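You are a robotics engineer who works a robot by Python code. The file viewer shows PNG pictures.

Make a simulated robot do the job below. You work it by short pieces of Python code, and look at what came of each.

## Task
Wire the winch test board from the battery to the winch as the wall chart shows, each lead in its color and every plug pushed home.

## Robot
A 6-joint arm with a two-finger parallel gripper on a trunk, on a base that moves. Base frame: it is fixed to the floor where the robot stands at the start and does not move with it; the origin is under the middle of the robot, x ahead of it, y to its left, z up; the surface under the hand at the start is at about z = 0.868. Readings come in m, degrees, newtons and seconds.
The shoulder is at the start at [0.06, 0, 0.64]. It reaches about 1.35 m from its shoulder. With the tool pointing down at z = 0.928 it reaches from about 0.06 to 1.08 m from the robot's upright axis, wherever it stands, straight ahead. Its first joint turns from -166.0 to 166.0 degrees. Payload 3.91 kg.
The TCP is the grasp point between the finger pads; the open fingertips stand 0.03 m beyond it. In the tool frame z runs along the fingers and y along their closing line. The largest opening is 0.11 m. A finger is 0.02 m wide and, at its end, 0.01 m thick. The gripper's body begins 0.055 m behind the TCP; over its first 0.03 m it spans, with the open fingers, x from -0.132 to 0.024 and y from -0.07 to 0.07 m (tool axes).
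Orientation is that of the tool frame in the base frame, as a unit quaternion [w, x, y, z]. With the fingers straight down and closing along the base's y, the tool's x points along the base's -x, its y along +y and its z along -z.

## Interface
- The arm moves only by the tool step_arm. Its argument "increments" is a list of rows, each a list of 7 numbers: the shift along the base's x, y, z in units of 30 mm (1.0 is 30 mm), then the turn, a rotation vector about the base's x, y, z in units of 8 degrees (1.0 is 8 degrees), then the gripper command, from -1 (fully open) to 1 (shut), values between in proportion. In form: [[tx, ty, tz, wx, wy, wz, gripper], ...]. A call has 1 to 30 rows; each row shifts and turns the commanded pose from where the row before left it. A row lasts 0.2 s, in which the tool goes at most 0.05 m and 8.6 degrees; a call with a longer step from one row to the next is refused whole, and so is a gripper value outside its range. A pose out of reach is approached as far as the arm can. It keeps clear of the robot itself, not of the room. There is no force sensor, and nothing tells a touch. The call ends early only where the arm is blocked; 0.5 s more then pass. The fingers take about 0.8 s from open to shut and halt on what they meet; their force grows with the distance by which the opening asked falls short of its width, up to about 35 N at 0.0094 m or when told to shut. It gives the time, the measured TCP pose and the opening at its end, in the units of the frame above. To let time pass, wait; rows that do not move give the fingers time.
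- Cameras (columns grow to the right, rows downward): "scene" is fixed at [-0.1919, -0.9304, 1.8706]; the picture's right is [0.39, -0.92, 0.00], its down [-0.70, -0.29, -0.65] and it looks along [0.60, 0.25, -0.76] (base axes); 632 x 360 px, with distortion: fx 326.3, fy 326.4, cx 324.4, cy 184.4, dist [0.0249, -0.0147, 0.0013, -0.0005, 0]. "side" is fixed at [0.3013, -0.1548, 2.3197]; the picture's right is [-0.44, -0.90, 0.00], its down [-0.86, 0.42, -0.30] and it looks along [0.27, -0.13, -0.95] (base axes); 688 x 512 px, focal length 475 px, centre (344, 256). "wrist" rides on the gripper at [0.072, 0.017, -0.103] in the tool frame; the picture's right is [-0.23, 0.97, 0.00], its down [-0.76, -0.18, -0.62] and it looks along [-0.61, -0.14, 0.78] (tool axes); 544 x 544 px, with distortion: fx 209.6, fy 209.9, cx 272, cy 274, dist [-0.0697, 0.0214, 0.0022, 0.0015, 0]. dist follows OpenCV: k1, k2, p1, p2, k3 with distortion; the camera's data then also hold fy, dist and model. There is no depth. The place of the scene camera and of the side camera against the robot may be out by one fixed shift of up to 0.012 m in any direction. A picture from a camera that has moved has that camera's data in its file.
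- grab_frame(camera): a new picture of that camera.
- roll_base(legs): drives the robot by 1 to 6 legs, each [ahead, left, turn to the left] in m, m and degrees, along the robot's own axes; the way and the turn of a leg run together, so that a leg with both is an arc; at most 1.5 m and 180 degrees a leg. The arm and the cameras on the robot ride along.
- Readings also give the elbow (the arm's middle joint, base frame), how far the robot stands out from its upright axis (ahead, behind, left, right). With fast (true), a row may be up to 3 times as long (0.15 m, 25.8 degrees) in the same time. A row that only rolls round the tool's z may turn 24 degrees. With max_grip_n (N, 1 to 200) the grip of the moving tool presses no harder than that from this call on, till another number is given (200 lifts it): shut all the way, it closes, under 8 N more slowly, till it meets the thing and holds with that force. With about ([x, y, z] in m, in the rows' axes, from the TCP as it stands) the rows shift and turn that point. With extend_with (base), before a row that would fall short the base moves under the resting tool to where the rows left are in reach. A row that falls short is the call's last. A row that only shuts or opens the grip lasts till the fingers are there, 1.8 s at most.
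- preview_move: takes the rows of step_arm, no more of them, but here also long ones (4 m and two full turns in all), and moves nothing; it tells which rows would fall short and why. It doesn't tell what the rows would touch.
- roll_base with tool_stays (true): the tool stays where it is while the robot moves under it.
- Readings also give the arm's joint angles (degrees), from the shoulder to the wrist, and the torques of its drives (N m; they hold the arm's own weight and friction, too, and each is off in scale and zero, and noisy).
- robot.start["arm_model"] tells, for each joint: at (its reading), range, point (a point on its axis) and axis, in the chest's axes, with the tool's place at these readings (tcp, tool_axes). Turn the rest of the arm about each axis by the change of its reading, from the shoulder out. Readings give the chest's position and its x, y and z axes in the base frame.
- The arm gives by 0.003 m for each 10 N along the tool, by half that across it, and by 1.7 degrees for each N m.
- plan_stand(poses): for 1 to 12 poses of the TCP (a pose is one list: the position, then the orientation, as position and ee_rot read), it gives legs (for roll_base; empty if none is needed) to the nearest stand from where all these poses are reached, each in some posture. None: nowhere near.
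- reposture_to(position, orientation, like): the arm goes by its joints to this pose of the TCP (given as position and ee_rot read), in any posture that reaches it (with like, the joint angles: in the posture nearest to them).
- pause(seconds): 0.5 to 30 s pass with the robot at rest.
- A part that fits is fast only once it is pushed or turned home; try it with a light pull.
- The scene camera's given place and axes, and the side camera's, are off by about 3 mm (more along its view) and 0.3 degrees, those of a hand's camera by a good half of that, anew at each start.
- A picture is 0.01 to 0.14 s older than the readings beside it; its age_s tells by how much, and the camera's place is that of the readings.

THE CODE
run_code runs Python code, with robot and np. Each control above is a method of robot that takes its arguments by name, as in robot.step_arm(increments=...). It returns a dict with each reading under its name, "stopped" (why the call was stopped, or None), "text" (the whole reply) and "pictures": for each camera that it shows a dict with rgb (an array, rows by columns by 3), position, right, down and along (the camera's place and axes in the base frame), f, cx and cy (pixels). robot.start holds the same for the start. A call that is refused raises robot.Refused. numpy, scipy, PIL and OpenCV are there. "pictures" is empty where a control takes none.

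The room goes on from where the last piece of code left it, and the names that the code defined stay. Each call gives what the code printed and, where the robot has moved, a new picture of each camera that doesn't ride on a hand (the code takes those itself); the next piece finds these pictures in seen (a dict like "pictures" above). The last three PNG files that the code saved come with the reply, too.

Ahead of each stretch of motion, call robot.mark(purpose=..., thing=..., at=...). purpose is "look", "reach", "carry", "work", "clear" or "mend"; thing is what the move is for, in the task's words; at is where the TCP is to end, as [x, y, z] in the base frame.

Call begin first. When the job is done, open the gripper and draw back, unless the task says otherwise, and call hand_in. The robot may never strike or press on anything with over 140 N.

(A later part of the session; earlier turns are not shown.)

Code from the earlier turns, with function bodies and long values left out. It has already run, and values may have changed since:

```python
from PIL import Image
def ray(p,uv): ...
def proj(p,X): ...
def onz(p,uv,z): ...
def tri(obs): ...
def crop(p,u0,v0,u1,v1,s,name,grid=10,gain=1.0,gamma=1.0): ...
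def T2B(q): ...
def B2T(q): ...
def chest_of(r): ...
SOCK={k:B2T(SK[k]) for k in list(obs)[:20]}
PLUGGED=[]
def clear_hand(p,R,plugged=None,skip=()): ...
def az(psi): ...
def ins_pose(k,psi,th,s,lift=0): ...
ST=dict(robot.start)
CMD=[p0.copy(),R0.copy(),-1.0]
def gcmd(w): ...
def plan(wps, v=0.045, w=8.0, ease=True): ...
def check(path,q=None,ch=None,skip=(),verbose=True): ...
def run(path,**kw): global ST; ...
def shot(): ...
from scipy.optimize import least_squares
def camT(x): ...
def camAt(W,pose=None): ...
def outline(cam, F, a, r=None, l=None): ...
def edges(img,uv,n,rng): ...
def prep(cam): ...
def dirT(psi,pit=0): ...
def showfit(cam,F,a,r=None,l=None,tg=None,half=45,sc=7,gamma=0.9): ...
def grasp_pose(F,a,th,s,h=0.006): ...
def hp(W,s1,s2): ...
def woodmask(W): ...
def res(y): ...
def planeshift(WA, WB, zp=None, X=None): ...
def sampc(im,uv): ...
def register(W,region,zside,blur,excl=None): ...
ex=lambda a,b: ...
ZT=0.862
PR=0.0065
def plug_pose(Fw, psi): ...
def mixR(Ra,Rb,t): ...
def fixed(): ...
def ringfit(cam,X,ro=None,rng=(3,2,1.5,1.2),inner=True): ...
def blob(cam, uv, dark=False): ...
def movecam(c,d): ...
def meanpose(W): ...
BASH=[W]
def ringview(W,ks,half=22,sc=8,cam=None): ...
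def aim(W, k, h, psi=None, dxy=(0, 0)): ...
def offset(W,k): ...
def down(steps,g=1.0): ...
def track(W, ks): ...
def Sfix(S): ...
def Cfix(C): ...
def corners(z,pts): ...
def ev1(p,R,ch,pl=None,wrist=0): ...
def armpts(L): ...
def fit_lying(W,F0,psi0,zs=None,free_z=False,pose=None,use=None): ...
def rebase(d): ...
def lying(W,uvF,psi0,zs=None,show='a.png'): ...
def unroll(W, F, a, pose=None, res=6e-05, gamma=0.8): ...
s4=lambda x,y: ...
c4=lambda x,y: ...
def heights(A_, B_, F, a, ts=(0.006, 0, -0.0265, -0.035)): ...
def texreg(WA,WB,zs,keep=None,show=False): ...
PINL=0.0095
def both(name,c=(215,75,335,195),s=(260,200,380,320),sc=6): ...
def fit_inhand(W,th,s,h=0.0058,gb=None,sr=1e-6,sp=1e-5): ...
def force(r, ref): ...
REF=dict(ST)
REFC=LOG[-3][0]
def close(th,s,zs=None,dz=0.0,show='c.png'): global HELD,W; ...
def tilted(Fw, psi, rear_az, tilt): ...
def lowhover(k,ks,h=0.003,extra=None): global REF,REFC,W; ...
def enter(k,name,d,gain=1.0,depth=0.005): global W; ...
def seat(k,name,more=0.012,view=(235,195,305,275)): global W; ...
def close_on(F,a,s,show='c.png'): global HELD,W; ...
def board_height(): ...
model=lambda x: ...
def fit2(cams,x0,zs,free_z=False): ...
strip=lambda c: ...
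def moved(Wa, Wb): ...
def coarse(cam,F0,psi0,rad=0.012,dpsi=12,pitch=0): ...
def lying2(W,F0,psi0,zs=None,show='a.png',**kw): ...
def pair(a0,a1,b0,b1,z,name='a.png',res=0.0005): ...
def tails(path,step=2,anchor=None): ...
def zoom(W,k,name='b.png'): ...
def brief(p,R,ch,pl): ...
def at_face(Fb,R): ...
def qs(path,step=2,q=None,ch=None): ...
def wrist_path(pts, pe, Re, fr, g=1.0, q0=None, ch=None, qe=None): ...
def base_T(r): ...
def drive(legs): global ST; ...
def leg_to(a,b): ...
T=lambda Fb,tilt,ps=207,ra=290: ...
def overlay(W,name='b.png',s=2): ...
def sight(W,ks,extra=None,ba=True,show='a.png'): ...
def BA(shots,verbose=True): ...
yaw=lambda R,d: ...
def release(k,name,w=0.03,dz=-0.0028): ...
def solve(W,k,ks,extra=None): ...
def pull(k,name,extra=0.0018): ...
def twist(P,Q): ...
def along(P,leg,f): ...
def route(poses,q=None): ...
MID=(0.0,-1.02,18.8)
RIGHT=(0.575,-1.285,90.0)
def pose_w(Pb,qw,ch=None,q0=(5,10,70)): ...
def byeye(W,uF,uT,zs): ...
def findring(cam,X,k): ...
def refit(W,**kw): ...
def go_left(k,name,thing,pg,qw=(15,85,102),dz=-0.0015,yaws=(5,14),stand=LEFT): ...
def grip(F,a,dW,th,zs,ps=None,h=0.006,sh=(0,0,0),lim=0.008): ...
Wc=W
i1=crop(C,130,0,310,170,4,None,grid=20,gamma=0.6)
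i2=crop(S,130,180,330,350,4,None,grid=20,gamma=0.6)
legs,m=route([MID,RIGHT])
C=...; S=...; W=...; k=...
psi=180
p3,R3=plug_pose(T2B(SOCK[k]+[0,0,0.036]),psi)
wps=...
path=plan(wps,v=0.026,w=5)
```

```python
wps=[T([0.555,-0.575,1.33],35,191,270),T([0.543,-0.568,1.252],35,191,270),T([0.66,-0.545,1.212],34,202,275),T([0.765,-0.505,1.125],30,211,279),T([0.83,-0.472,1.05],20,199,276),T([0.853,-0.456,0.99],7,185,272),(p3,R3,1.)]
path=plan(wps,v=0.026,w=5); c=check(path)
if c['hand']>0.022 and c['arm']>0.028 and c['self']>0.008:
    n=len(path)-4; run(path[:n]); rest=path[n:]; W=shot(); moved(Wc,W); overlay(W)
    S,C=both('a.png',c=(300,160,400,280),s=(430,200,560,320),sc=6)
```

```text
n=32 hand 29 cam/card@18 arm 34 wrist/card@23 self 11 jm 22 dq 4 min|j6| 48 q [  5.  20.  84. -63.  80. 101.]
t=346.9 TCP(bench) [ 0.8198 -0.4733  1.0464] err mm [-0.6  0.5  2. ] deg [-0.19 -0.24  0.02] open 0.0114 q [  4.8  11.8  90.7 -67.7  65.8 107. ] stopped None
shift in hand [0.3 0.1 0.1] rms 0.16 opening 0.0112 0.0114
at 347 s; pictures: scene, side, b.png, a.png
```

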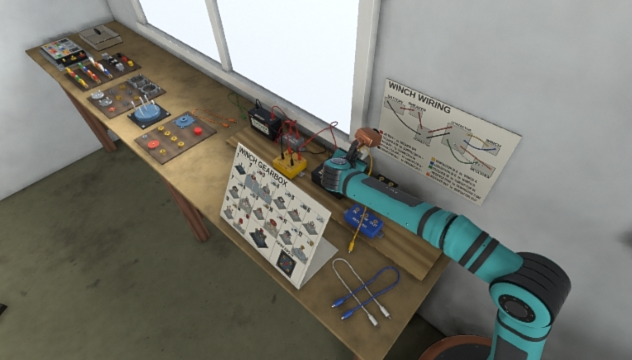

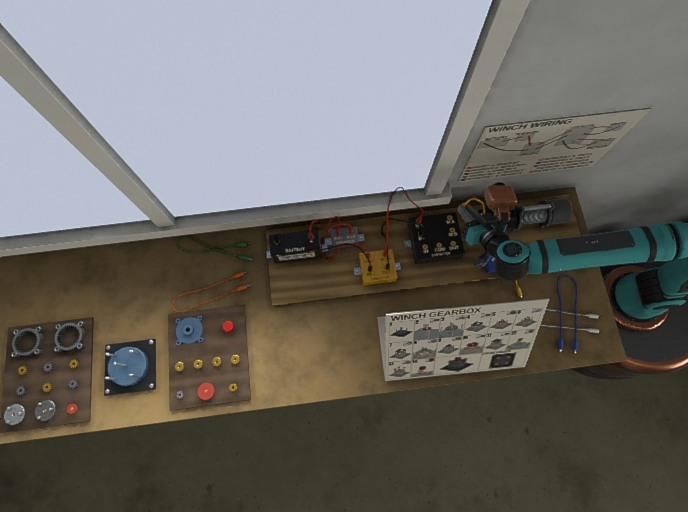

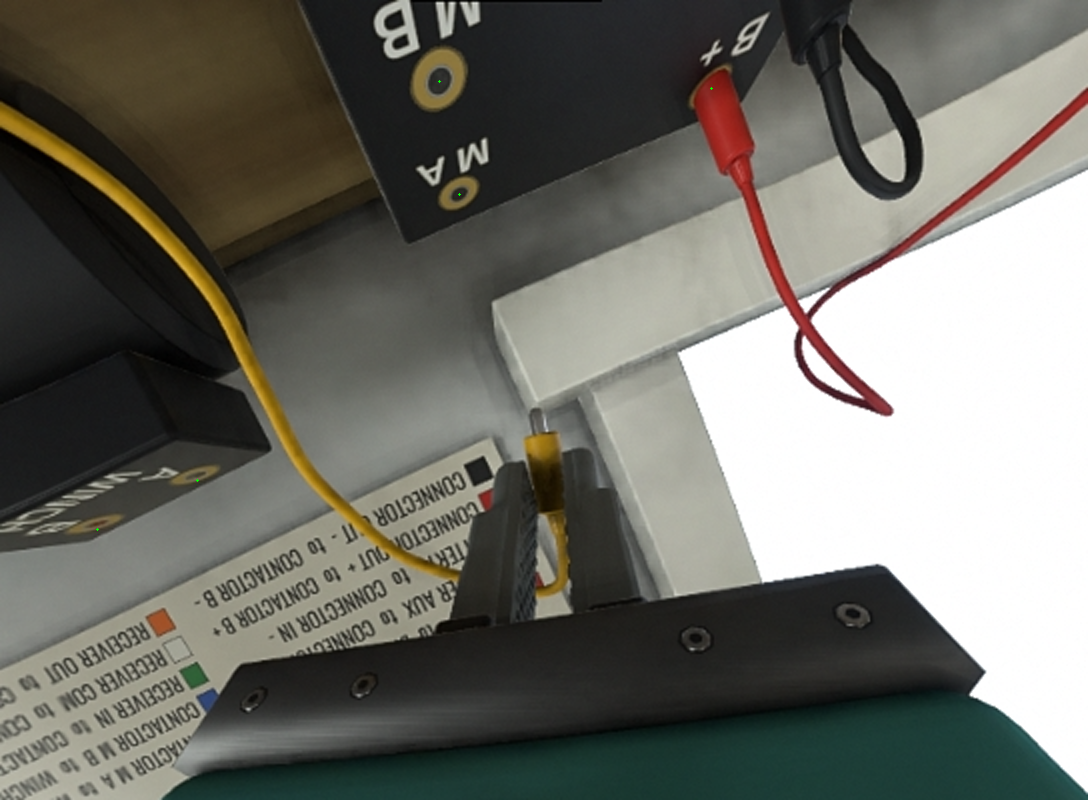

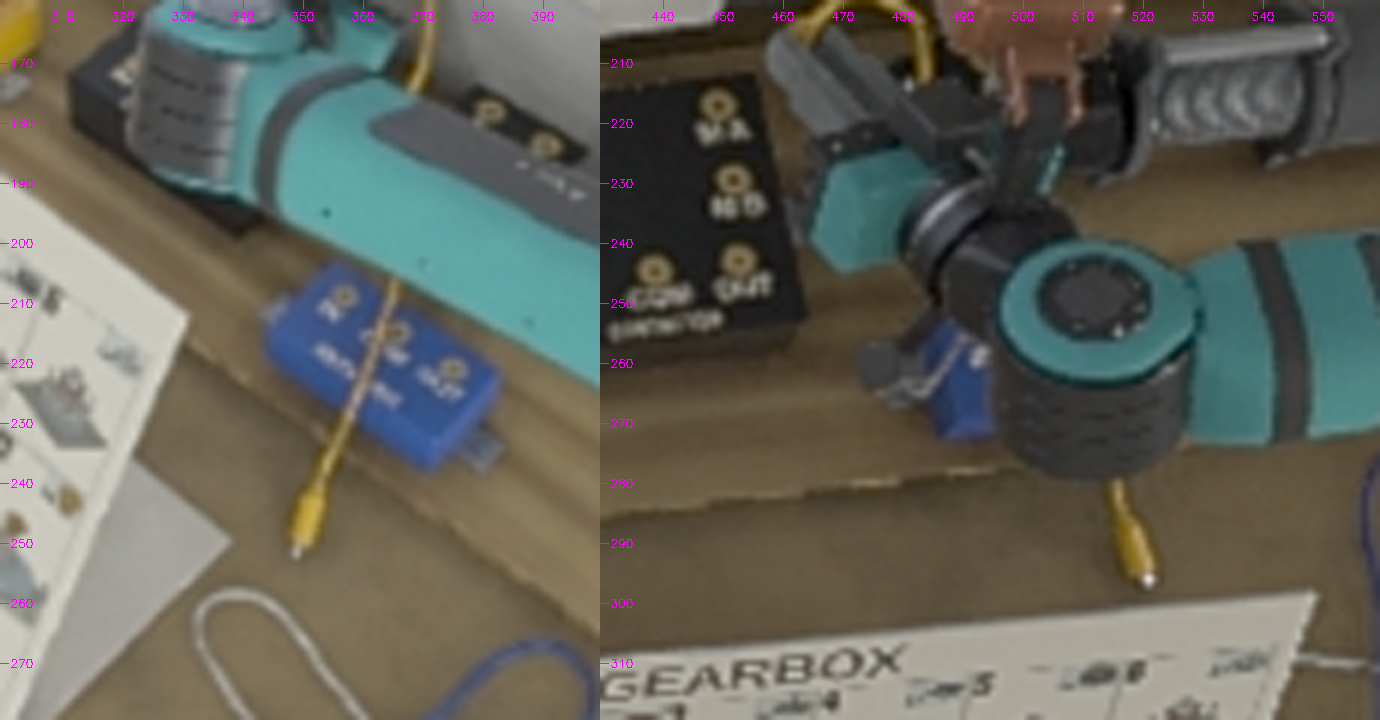

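```python
sight(W,['MA','MB','wA','wB'],extra={'wA':(97,237),'wB':(48,262)}); BASH.append(W)
run(rest); W=shot(); moved(Wc,W); d=solve(W,k,['MA','MB','kOUT','kCOM']); overlay(W)
S,C=both('a.png',c=(300,160,400,280),s=(430,200,560,320),sc=6); print(SOCK['wA'],SOCK['wB'])
```

```text
MA [-0.2 -0.2] r 7.4 e 0.08 f 1.00; MB [0. 0.] r 7.1 e 0.16 f 1.00; wA [-0.2 -2.4] r 7.1 e 0.11 f 0.94; wB [ 0.2 -2.4] r 7.1 e 0.11 f 0.94; 
t=348.3 TCP(bench) [ 0.8286 -0.452   0.9942] err mm [-2.3  0.2  1.3] deg [-0.03 -0.13  0.1 ] open 0.0114 q [  4.8  19.8  84.2 -63.6  80.3 101.1] stopped None
shift in hand [ 0.  -0.3  0. ] rms 0.17 opening 0.0112 0.0114
MA [-0.3 -0.3] r 7.2 e 0.06 f 0.97; MB [-0.2 -0.3] r 7.2 e 0.08 f 1.00; kOUT [-1.2 -0.3] r 7.3 e 0.17 f 0.92; kCOM [-1.2  0. ] r 7.0 e 0.05 f 0.58; 
rms 0.64 mount [ 0.5 -1.4  1.2] [ 0.18 -0.11 -0.09] scale 0.0021
shot 118 d [-0.1  0.3  0.2] [-0.04 -0.03 -0.05] {'MA': (0.0, 0.0), 'MB': (-0.1, -0.0), 'kOUT': (0.1, 0.0), 'kCOM': (-0.1, -0.1)}
in hand: ahead 21.0 side 0.2 range 0.0 pitch -0.0 rms 0.16
pin tip - socket (mm) [-1.7  0.1 27.3] toward hand 1.7 sideways -0.1 axis [ 0.2 -0.2]
sigma [0.4 0.1 0.2] pose-cmd [-1.8  0.3  0.7]
[ 0.8464 -0.577   0.9802] [ 0.8464 -0.6171  0.9802]
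at 348 s; pictures: scene, side, c.png, b.png, a.png
```

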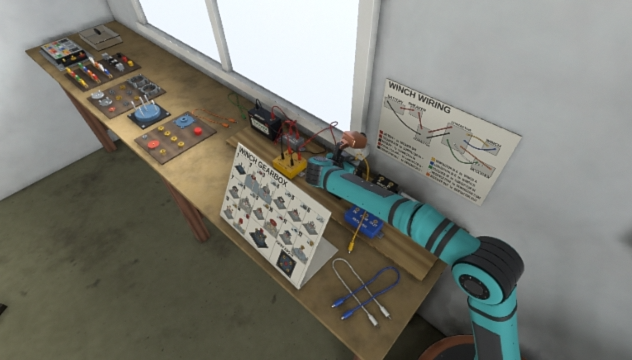

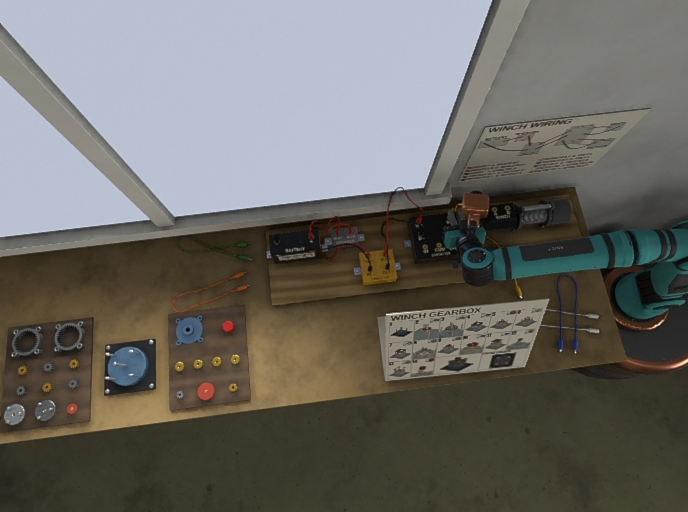

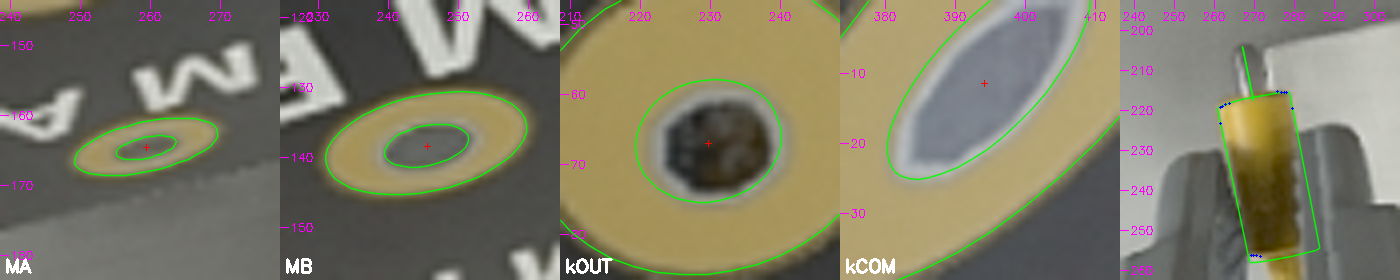

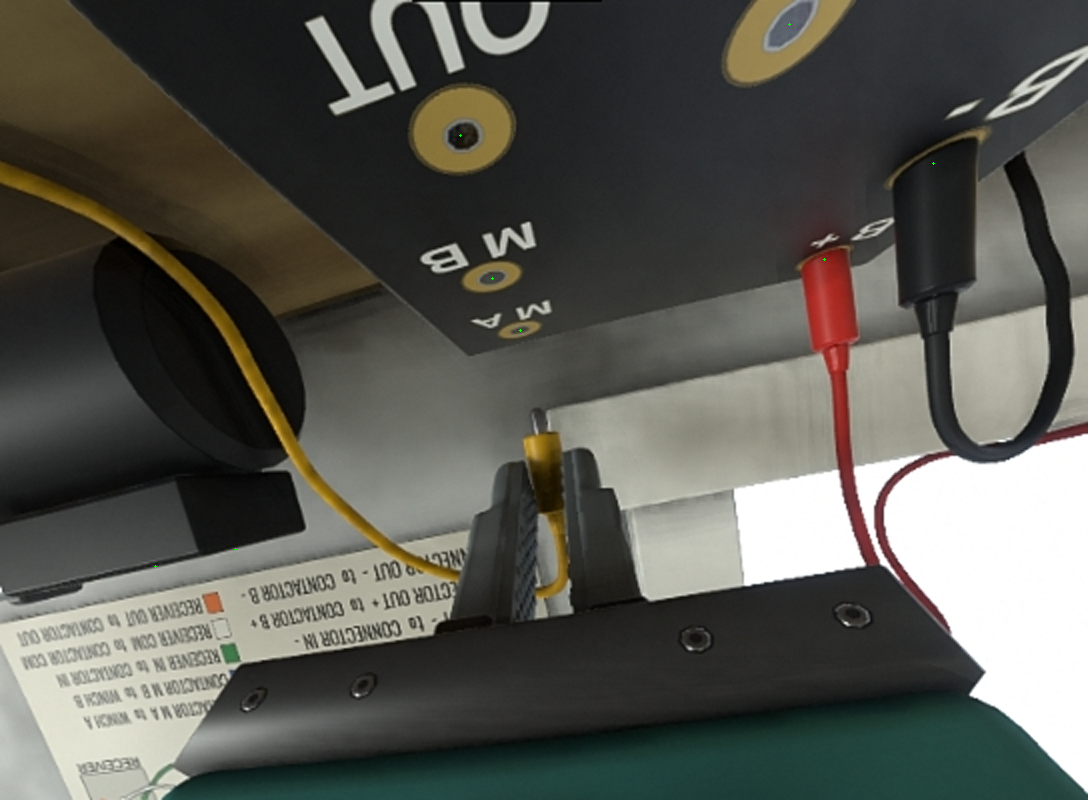

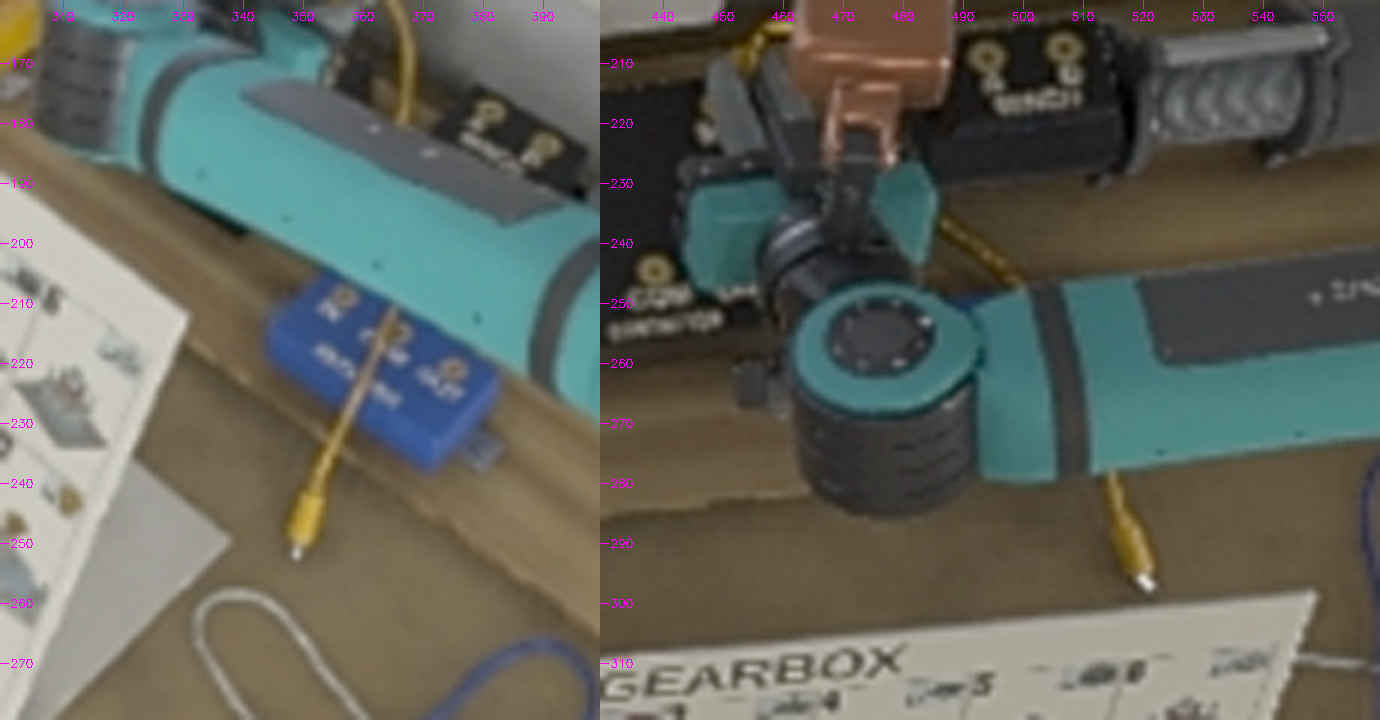

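```python
def lowhover(k,ks,h=0.0045,extra=None,gain=0.6):
    global W,REF,REFC
    pt,Rt=aim(W,k,PINL+h); pt[:2]=CMD[0][:2]+gain*(pt[:2]-CMD[0][:2]); dW=W['pose'][0]-W['cmd'][0]
    path=plan([(pt+[0,0,0.004],Rt,1.0)],v=0.012)+[(pt,Rt,1.0),(pt,Rt,1.0)]; check(path); run(path); REF=dict(ST); REFC=CMD[0].copy()
    W=shot(); W['pose']=(0.5*(meanpose(W)[0]+CMD[0]+dW),meanpose(W)[1]); return solve(W,k,ks,extra)
d=lowhover(k,['MA','MB','kOUT']); zoom(W,k)
```

```text
n=4 hand 28 body/winch@2 arm 57 fore/card@0 self 25 jm 35 dq 1 min|j6| 79 q [  5.  20.  86. -64.  79. 103.]
t=349.4 TCP(bench) [ 0.8304 -0.452   0.9708] err mm [-1.6  0.3  0.7] deg [-0.2  -0.34  0.19] open 0.0114 q [  4.9  20.2  86.  -64.   79.1 103. ] stopped None
MA [0.3 0.1] r 7.1 e 0.17 f 0.36; MB [-0.6 -1.9] r 6.9 e 0.10 f 0.97; kOUT [-1.  -3.4] r 7.1 e 0.10 f 0.89; 
rms 0.63 mount [ 0.5 -1.4  1.2] [ 0.18 -0.12 -0.08] scale 0.0022
shot 119 d [0.  0.2 0.8] [ 0.   -0.01  0.02] {'MB': (0.0, 0.0), 'kOUT': (-0.0, -0.0)}
in hand: ahead 21.0 side 0.4 range 0.0 pitch -0.0 rms 0.46
pin tip - socket (mm) [ 0.  -0.   5.4] toward hand -0.0 sideways 0.0 axis [ 0.2 -0.1]
sigma [0.8 0.2 0.2] pose-cmd [-1.2  0.1  1.5]
at 349 s; pictures: scene, side, c.png, b.png
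```

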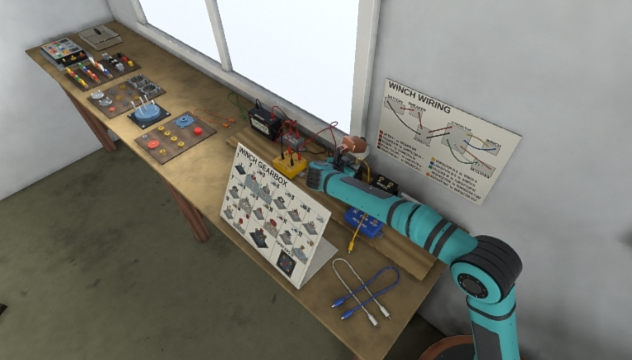

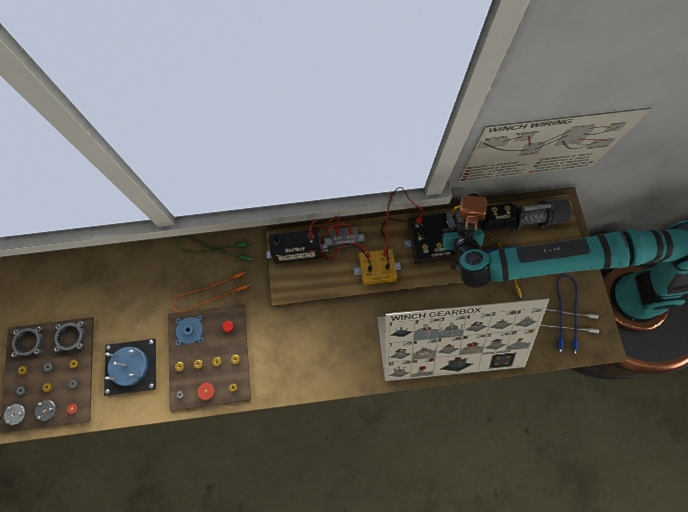

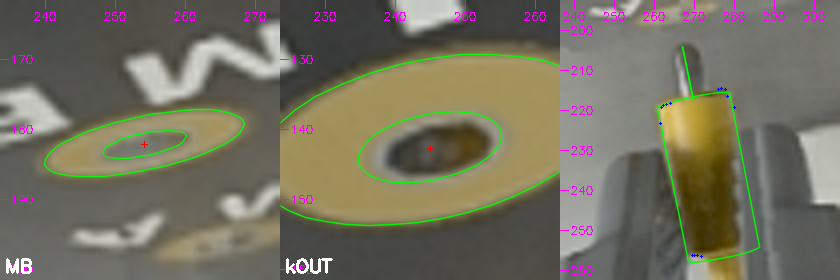

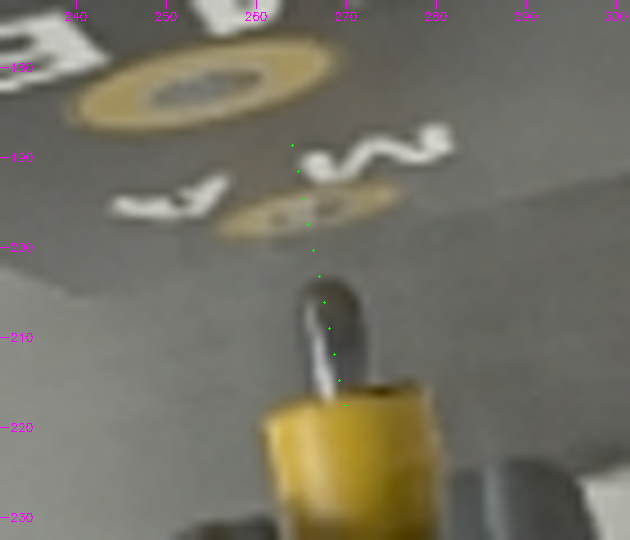

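```python
enter(k,'yellow plug in contactor M A',d+[0.0004,0.0003,0],gain=1.0,depth=0.0045)
```

```text
t=350.4 TCP(bench) [ 0.8301 -0.4513  0.9638] err mm [-1.5  1.4  3.6] deg [-0.14 -0.85  0.45] open 0.0114 q [  4.8  20.4  86.7 -64.5  78.8 104. ] stopped None
force [7.3 5.1]
in hand: ahead 21.2 side 0.5 range -0.0 pitch -0.0 rms 0.27
at 350 s; pictures: scene, side, b.png
```

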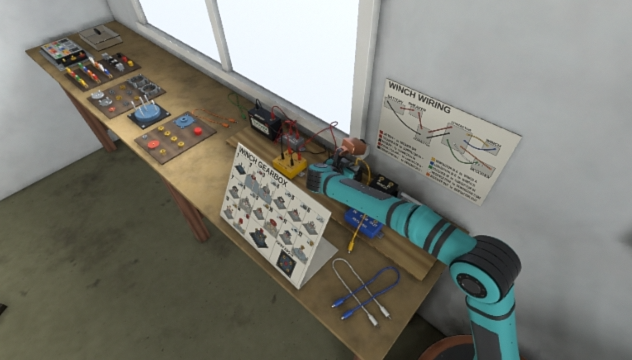

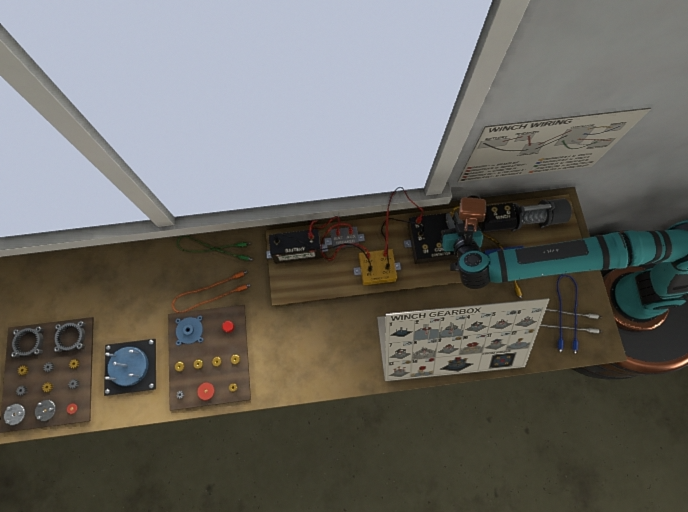

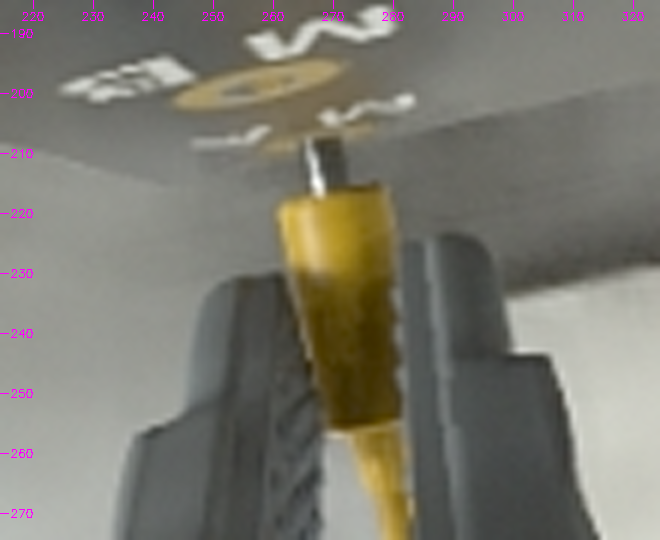

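```python
ok=seat(k,'yellow plug in contactor M A',more=0.0115); print(ok)
S,C=fixed(); i1=crop(C,335,215,375,260,16,None,gamma=0.7); i2=crop(S,498,262,538,307,16,None,gamma=0.7); Image.fromarray(np.hstack([i1,i2])).save('a.png')
```

```text
t=351.4 TCP(bench) [ 0.8283 -0.4524  0.9566] err mm [-3.3  0.2  7.9] deg [-0.01 -1.61  0.46] open 0.0115 q [  4.6  20.7  87.4 -65.5  78.7 105.2] stopped None
press force [24.4 12.2] hand sank 7.2 mm
in hand: ahead 20.9 side 0.5 range -0.0 pitch -0.0 rms 0.32
t=352.1 TCP(bench) [ 0.8285 -0.4505  0.9576] err mm [-3.1  2.1 -0.1] deg [-0.47 -0.54  0.01] open 0.0114 q [  4.8  20.7  86.9 -64.3  78.9 104.2] stopped None
pull force [-1.  -1.8] hand rose 1.0 mm
t=352.4 TCP(bench) [ 0.8288 -0.4504  0.9579] err mm [-2.8  2.2 -1.3] deg [-0.52  0.02  0.18] open 0.0114 q [  4.9  20.6  86.8 -63.8  78.8 103.8] stopped None
pull force [-8.4 -4.5]
True
at 352 s; pictures: scene, side, b.png, a.png
```

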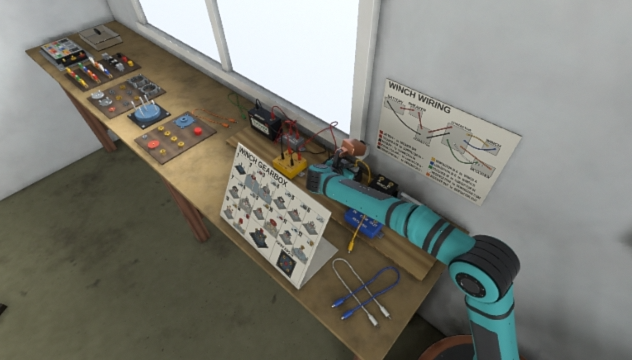

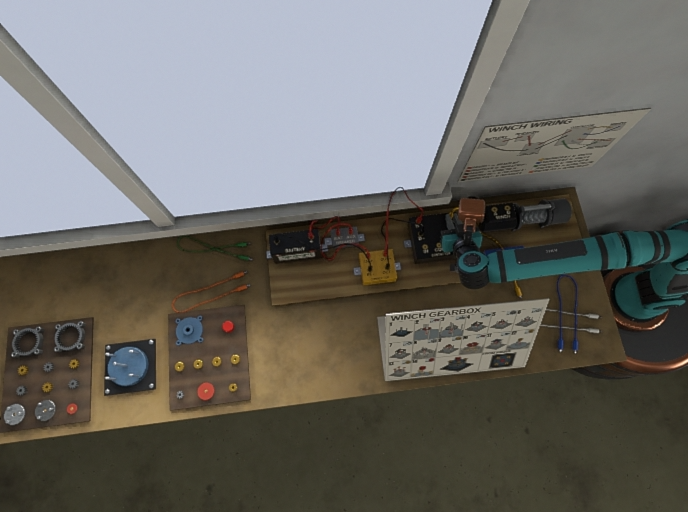

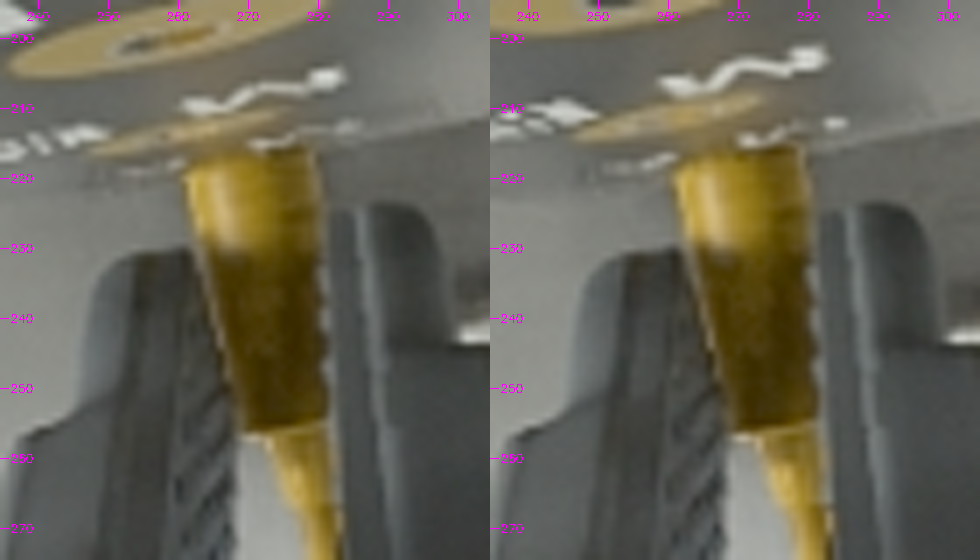

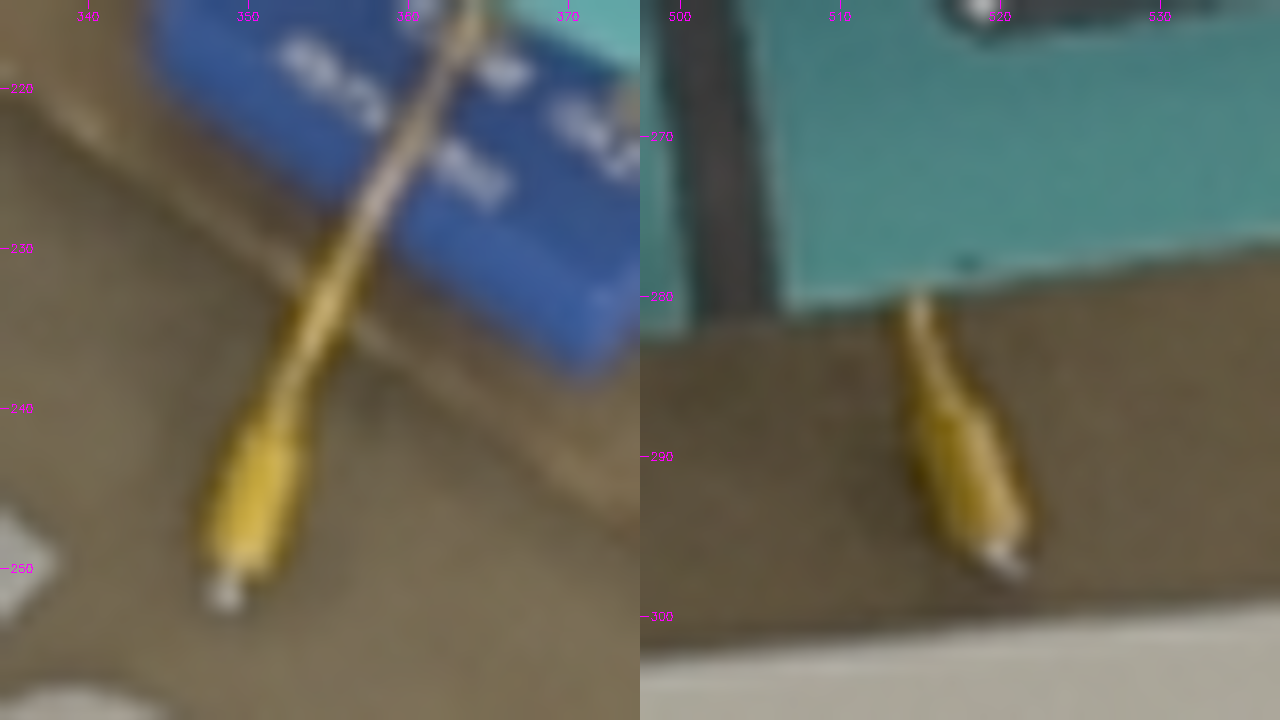

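```python
def axis2(obs):
    N=[np.cross(ray(c,np.array(u1,float)),ray(c,np.array(u2,float))) for c,u1,u2 in obs]; N=np.array([n/np.linalg.norm(n) for n in N])
    a=np.linalg.svd(N)[2][-1]; c,u1,u2=obs[0]
    if a@(onz(c,np.array(u1,float),0.87)-onz(c,np.array(u2,float),0.87))<0: a=-a
    t=B2T(a); print('psi %.1f pitch %.1f'%(np.degrees(np.arctan2(t[1],t[0]))%360,np.degrees(np.arcsin(t[2])))); return a
a0=axis2([(Cfix(C),(348.6,251.8),(352.3,239)),(Sfix(S),(520.8,297.2),(516.2,285.5))])
X,e=tri([(Cfix(C),np.array([348.6,251.8])),(Sfix(S),np.array([520.8,297.2]))]); print(B2T(X),e)
F0=X-a0*0.008; F0[2]=ZT+PR; pl=PLUGGED+['MA']
for th in(8,10,12):
    print(th,ev1(*grasp_pose(F0,az(200),th,1),chest_of(ST),pl))
for th in(14,18,22): print('wA',th,' '.join('%d:%3.0f'%(ps,clear_hand(*ins_pose('wA',ps,th,1),pl)[0]*1e3) for ps in range(180,255,10)))
for ps in(190,210,230): print(ps,ev1(*ins_pose('wA',ps,20,1),chest_of(ST),pl))
```

```text
psi 201.7 pitch -28.8
[ 0.5886 -0.6399  0.8659] [array([-0.1,  0.1]), array([ 0. , -0.1])]
8 hand=19 housing/receiver | q=[  5   4 104   8  75  64] arm=64 wrist/card self=40
10 hand=14 housing/receiver | q=[  6   4 104   9  76  63] arm=71 wrist/card self=40
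12 hand=9 housing/receiver | q=[  7   5 104  11  77  61] arm=78 wrist/card self=40
wA 14 180: 21 190: 19 200: 18 210: 18 220: 18 230: 18 240: 17 250:  0
wA 18 180: 24 190: 22 200: 21 210: 21 220: 21 230: 21 240: 21 250:  2
wA 22 180: 26 190: 24 200: 23 210: 23 220: 23 230: 23 240: 23 250:  5
190 hand=23 fing/wbox | q=[  4   5 106 -75  72 106] arm=60 wrist/card self=28
210 hand=22 fing/wbox | q=[  7  -2 113 -81  50 102] arm=83 wrist/winch self=40
230 hand=22 fing/wbox | q=[ 13  -6 118 -88  26  98] arm=63 wrist/winch self=50
at 352 s; pictures: none, as the robot has not moved
```

```python
S_y=Sfix(S); g=gcmd(0.03); a0=dirT(201,-19); F0=T2B([0.597,-0.637,ZT+PR]); pg,Rg=grasp_pose(F0,a0,27,1,0.008)
p0,R0=CMD[0]+[0,0,-0.002],CMD[1].copy(); R1=yaw(R0,2); R2=yaw(R0,12); pv=T2B([0.645,-0.555,0.975]); Rv=yaw(Rg,12)
wps=[(p0-R0[:,2]*0.022,R1,g),(p0-R0[:,2]*0.045+T2B([0,-0.005,0.04]),R2,g),(T2B([0.72,-0.505,1.045]),mixR(R2,Rv,0.5),g),(pv,Rv,g)]
c=check(plan(wps,v=0.035,w=7))
if c['hand']>0.012 and c['arm']>0.025:
    release('MA','yellow plug in contactor M A',w=0.028,dz=-0.002); path=plan(wps,v=0.035,w=7)
    run(path[:3]); robot.mark(purpose='reach',thing='yellow lead, second plug',at=[float(v) for v in pg]); run(path[3:]); WA=shot()
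    path=plan([(pg+[0,0,0.03],Rg,g)],v=0.03,w=6); c=check(path)
    if c['hand']>0.012 and c['arm']>0.025:
        run(path); W=shot(); overlay(W); overlay(WA,'c.png')
```

```text
n=14 hand 34 cam/card@11 arm 16 wrist/card@3 self 25 jm 29 dq 7 min|j6| 72 q [ 7. 11. 88.  6. 86. 51.]
at 352 s; pictures: none, as the robot has not moved
```

```python
R1=yaw(R0,3); R2=yaw(R0,20)
wps=[(p0-R0[:,2]*0.022,R1,g),(p0-R0[:,2]*0.033+T2B([0,-0.008,0.05]),R2,g),(T2B([0.735,-0.505,1.05]),mixR(R2,Rv,0.5),g),(pv,Rv,g)]
c=check(plan(wps,v=0.035,w=7))
if c['hand']>0.012 and c['arm']>0.025:
    release('MA','yellow plug in contactor M A',w=0.028,dz=-0.002); path=plan(wps,v=0.035,w=7)
    run(path[:3]); robot.mark(purpose='reach',thing='yellow lead, second plug',at=[float(v) for v in pg]); run(path[3:]); WA=shot()
    path=plan([(pg+[0,0,0.03],Rg,g)],v=0.03,w=6); c=check(path)
    if c['hand']>0.012 and c['arm']>0.025:
        run(path); W=shot(); overlay(W); overlay(WA,'c.png')
```

```text
n=15 hand 38 cam/card@13 arm 37 wrist/card@3 self 26 jm 29 dq 8 min|j6| 64 q [ 7. 11. 88.  6. 86. 51.]
t=353.1 TCP(bench) [ 0.8301 -0.4523  0.959 ] err mm [-1.5  0.3  1.8] deg [-0.27 -0.19  0.05] open 0.0275 q [  4.9  20.5  86.8 -63.9  78.7 104. ] stopped None
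t=354.4 TCP(bench) [ 0.8046 -0.4573  1.0138] err mm [-0.6  0.2  2. ] deg [-0.2  -0.28  0.16] open 0.0298 q [  3.7  14.3  89.9 -65.3  67.7  94.9] stopped None
t=357.3 TCP(bench) [ 0.6427 -0.554   0.9778] err mm [-2.3  1.   2.8] deg [-0.02 -0.04  0.19] open 0.0298 q [ 6.7 10.7 87.3  6.2 86.9 50.8] stopped None
n=5 hand 25 housing/winch@2 arm 58 wrist/card@4 self 36 jm 30 dq 3 min|j6| 79 q [  5.   3. 101.   7.  79.  63.]
t=358.8 TCP(bench) [ 0.6158 -0.6277  0.9319] err mm [-1.5  1.5  1.3] deg [-0.   -0.22 -0.01] open 0.0298 q [  5.1   3.4 100.9   7.2  78.8  63.5] stopped None
at 359 s; pictures: scene, side, b.png, c.png
```

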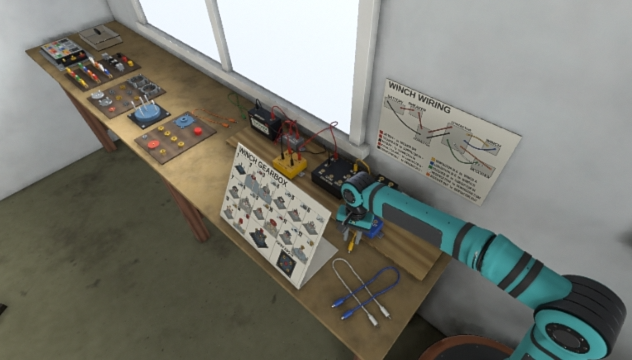

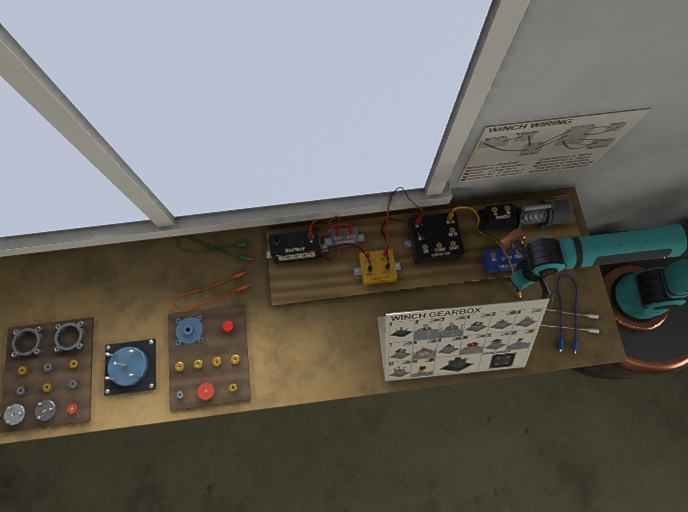

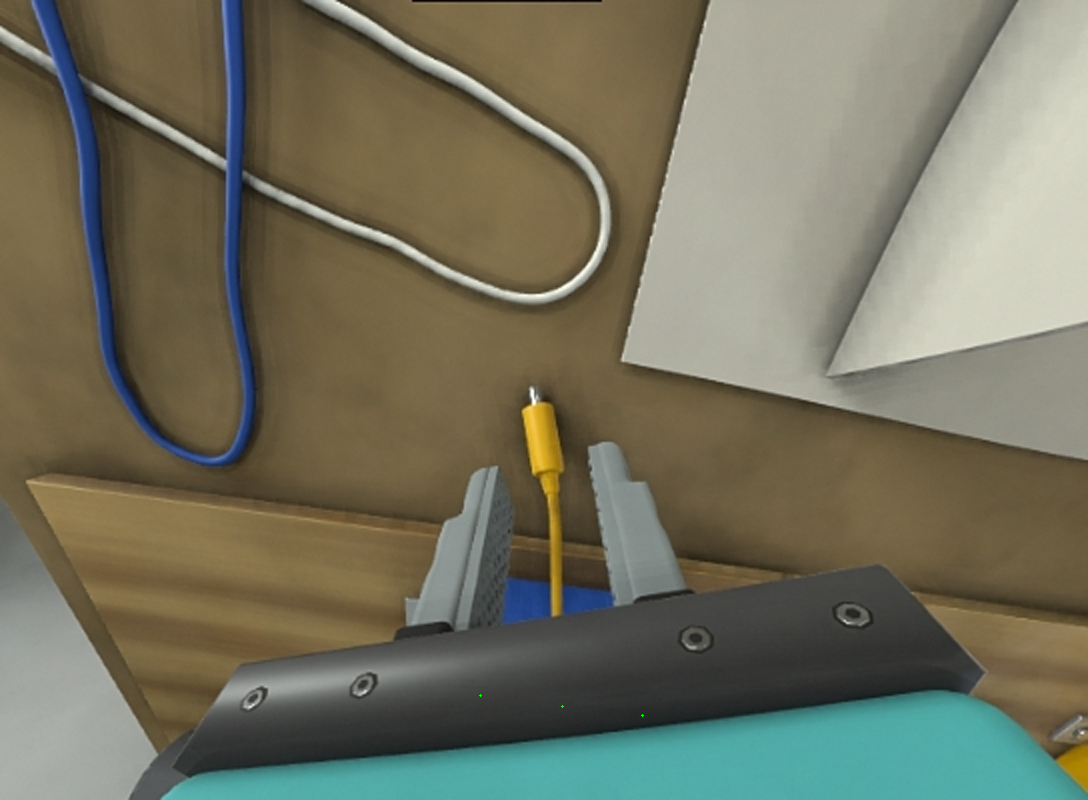

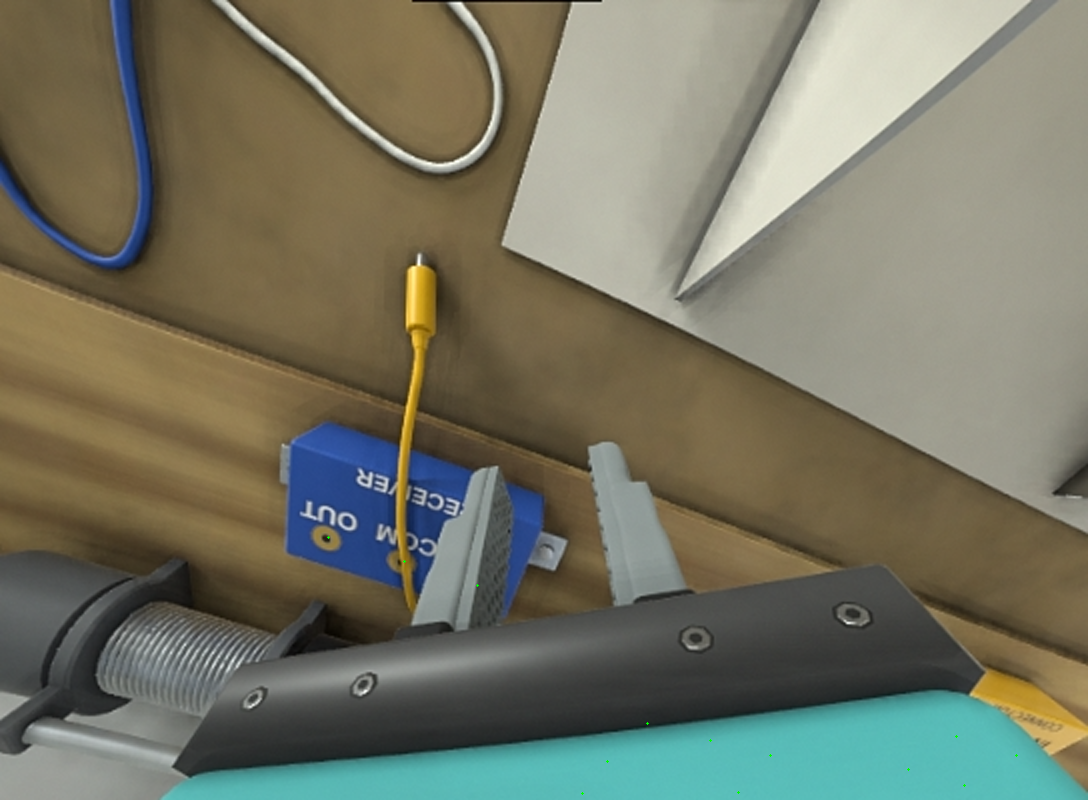

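```python
def tilted_fit(WA,W,F0,psi0,pit0,zs):
    cams=[camAt(w,meanpose(w)) for w in(WA,W)]; imgs=[prep(c) for c in cams]
    st=[coarse(c,F0,psi0,rad=0.008,dpsi=6,pitch=pit0) for c in cams]; F1=st[1][0]
    def model(x,j): return np.array([x[0],x[1],zs+max(PR*np.cos(np.radians(x[3])),0.0025+0.007*np.sin(np.radians(-x[3])))])+(np.r_[x[4:6],0] if j==0 else 0),dirT(x[2],x[3])
    x=np.array([F1[0],F1[1],st[1][1],pit0,*(st[0][0]-F1)[:2]])
    for rng in(2.5,2,1.5,1.2):
        T_=[]
        for j,(cam,img) in enumerate(zip(cams,imgs)):
            P_,Tn,kd=outline(cam,*model(x,j)); uv=proj(cam,P_); tt=proj(cam,P_+Tn*1e-4)-uv; tt/=np.linalg.norm(tt,axis=1)[:,None]; n=np.c_[-tt[:,1],tt[:,0]]
            d,g_=edges(img,uv,n,rng); T_.append((uv+n*d[:,None],n,np.clip(g_/25,0,1)))
        f=lambda y:np.concatenate([w*((proj(c,outline(c,*model(y,j))[0])-tg)*n).sum(1)/0.25 for j,(c,(tg,n,w)) in enumerate(zip(cams,T_))]+[y[4:6]/0.002])
        s_=least_squares(f,x,loss='soft_l1',x_scale=[1e-3,1e-3,1,1,1e-3,1e-3]); x=s_.x
    F,a=model(x,1); print('face',B2T(F),'psi %.1f pitch %.1f +-%.1f shift'%(x[2],x[3],np.sqrt(np.linalg.inv(s_.jac.T@s_.jac)[3,3])),np.round(x[4:6]*1e3,1),'rms %.2f'%(0.25*np.sqrt(np.mean(s_.fun**2))))
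    Image.fromarray(np.hstack([showfit(c,*model(x,j),sc=6,gamma=0.7) for j,c in enumerate(cams)])).save('a.png'); return F,a,meanpose(W)[0]-W['cmd'][0]
F,a,dW=tilted_fit(WA,W,F0,201,-19,ZT)
print(ev1(*grasp_pose(F,a,27,1,0.008),chest_of(ST)))
```

```text
face [ 0.5957 -0.6381  0.8678] psi 200.4 pitch -27.7 +-1.3 shift [0.7 0.7] rms 0.32
hand=42 housing/winch | q=[  2   3 105  -1  72  69] arm=26 wrist/card self=40
at 359 s; pictures: a.png
```

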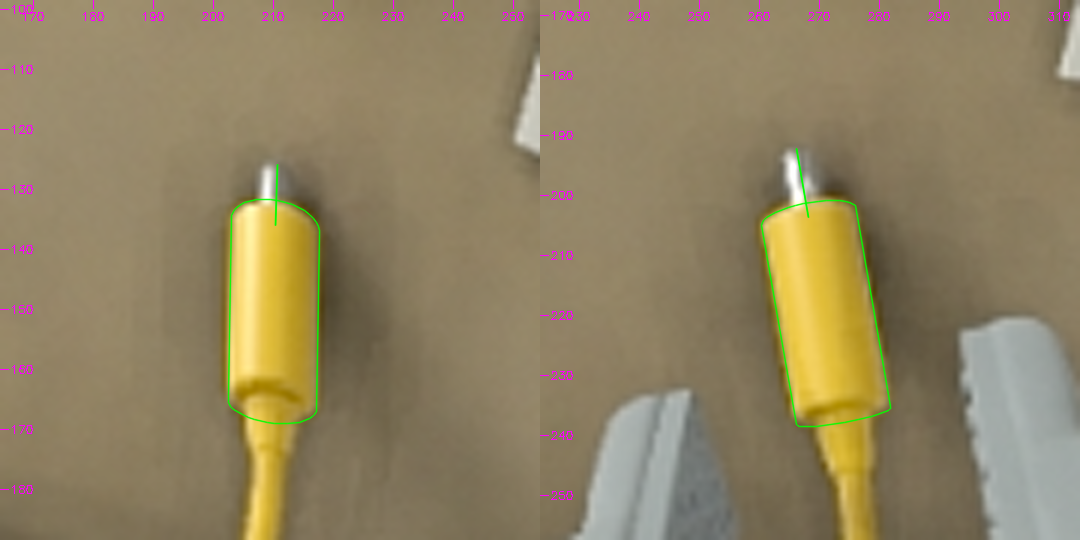

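```python
th=32; pg,Rg=grasp_pose(F,a,th,1,0.0085); pg=pg-dW*[1,1,0.7]
path=plan([(pg+[0,0,0.012],Rg,g),(pg,Rg,g)],v=0.02); c=check(path)
if c['hand']>0.012 and c['arm']>0.025:
    run(path); W0=shot(); close_on(F,a,1); Wc=W
    Image.fromarray(np.hstack([crop(w,235,185,305,285,7,None,gamma=0.7) for w in(W0,W)])).save('b.png')
```

```text
n=2 hand 34 housing/winch@1 arm 46 wrist/card@0 self 39 jm 39 dq 3 min|j6| 74 q [  4.   3. 105.   4.  74.  66.]
t=359.7 TCP(bench) [ 0.612  -0.6322  0.9025] err mm [-1.7  0.2  0.8] deg [ 0.08 -0.03  0.11] open 0.0298 q [  3.8   3.  104.4   4.   74.   65.8] stopped None
t=360.3 TCP(bench) [ 0.613  -0.6321  0.9038] err mm [-0.7  0.4  2.1] deg [ 0.01 -0.17  0.12] open 0.0111 q [  3.7   3.  104.3   3.9  74.   65.9] stopped None
th 31.8 h 7.9
in hand: ahead 20.8 side 0.5 range 0.0 pitch 0.0 rms 0.24
at 360 s; pictures: scene, side, c.png, b.png
```

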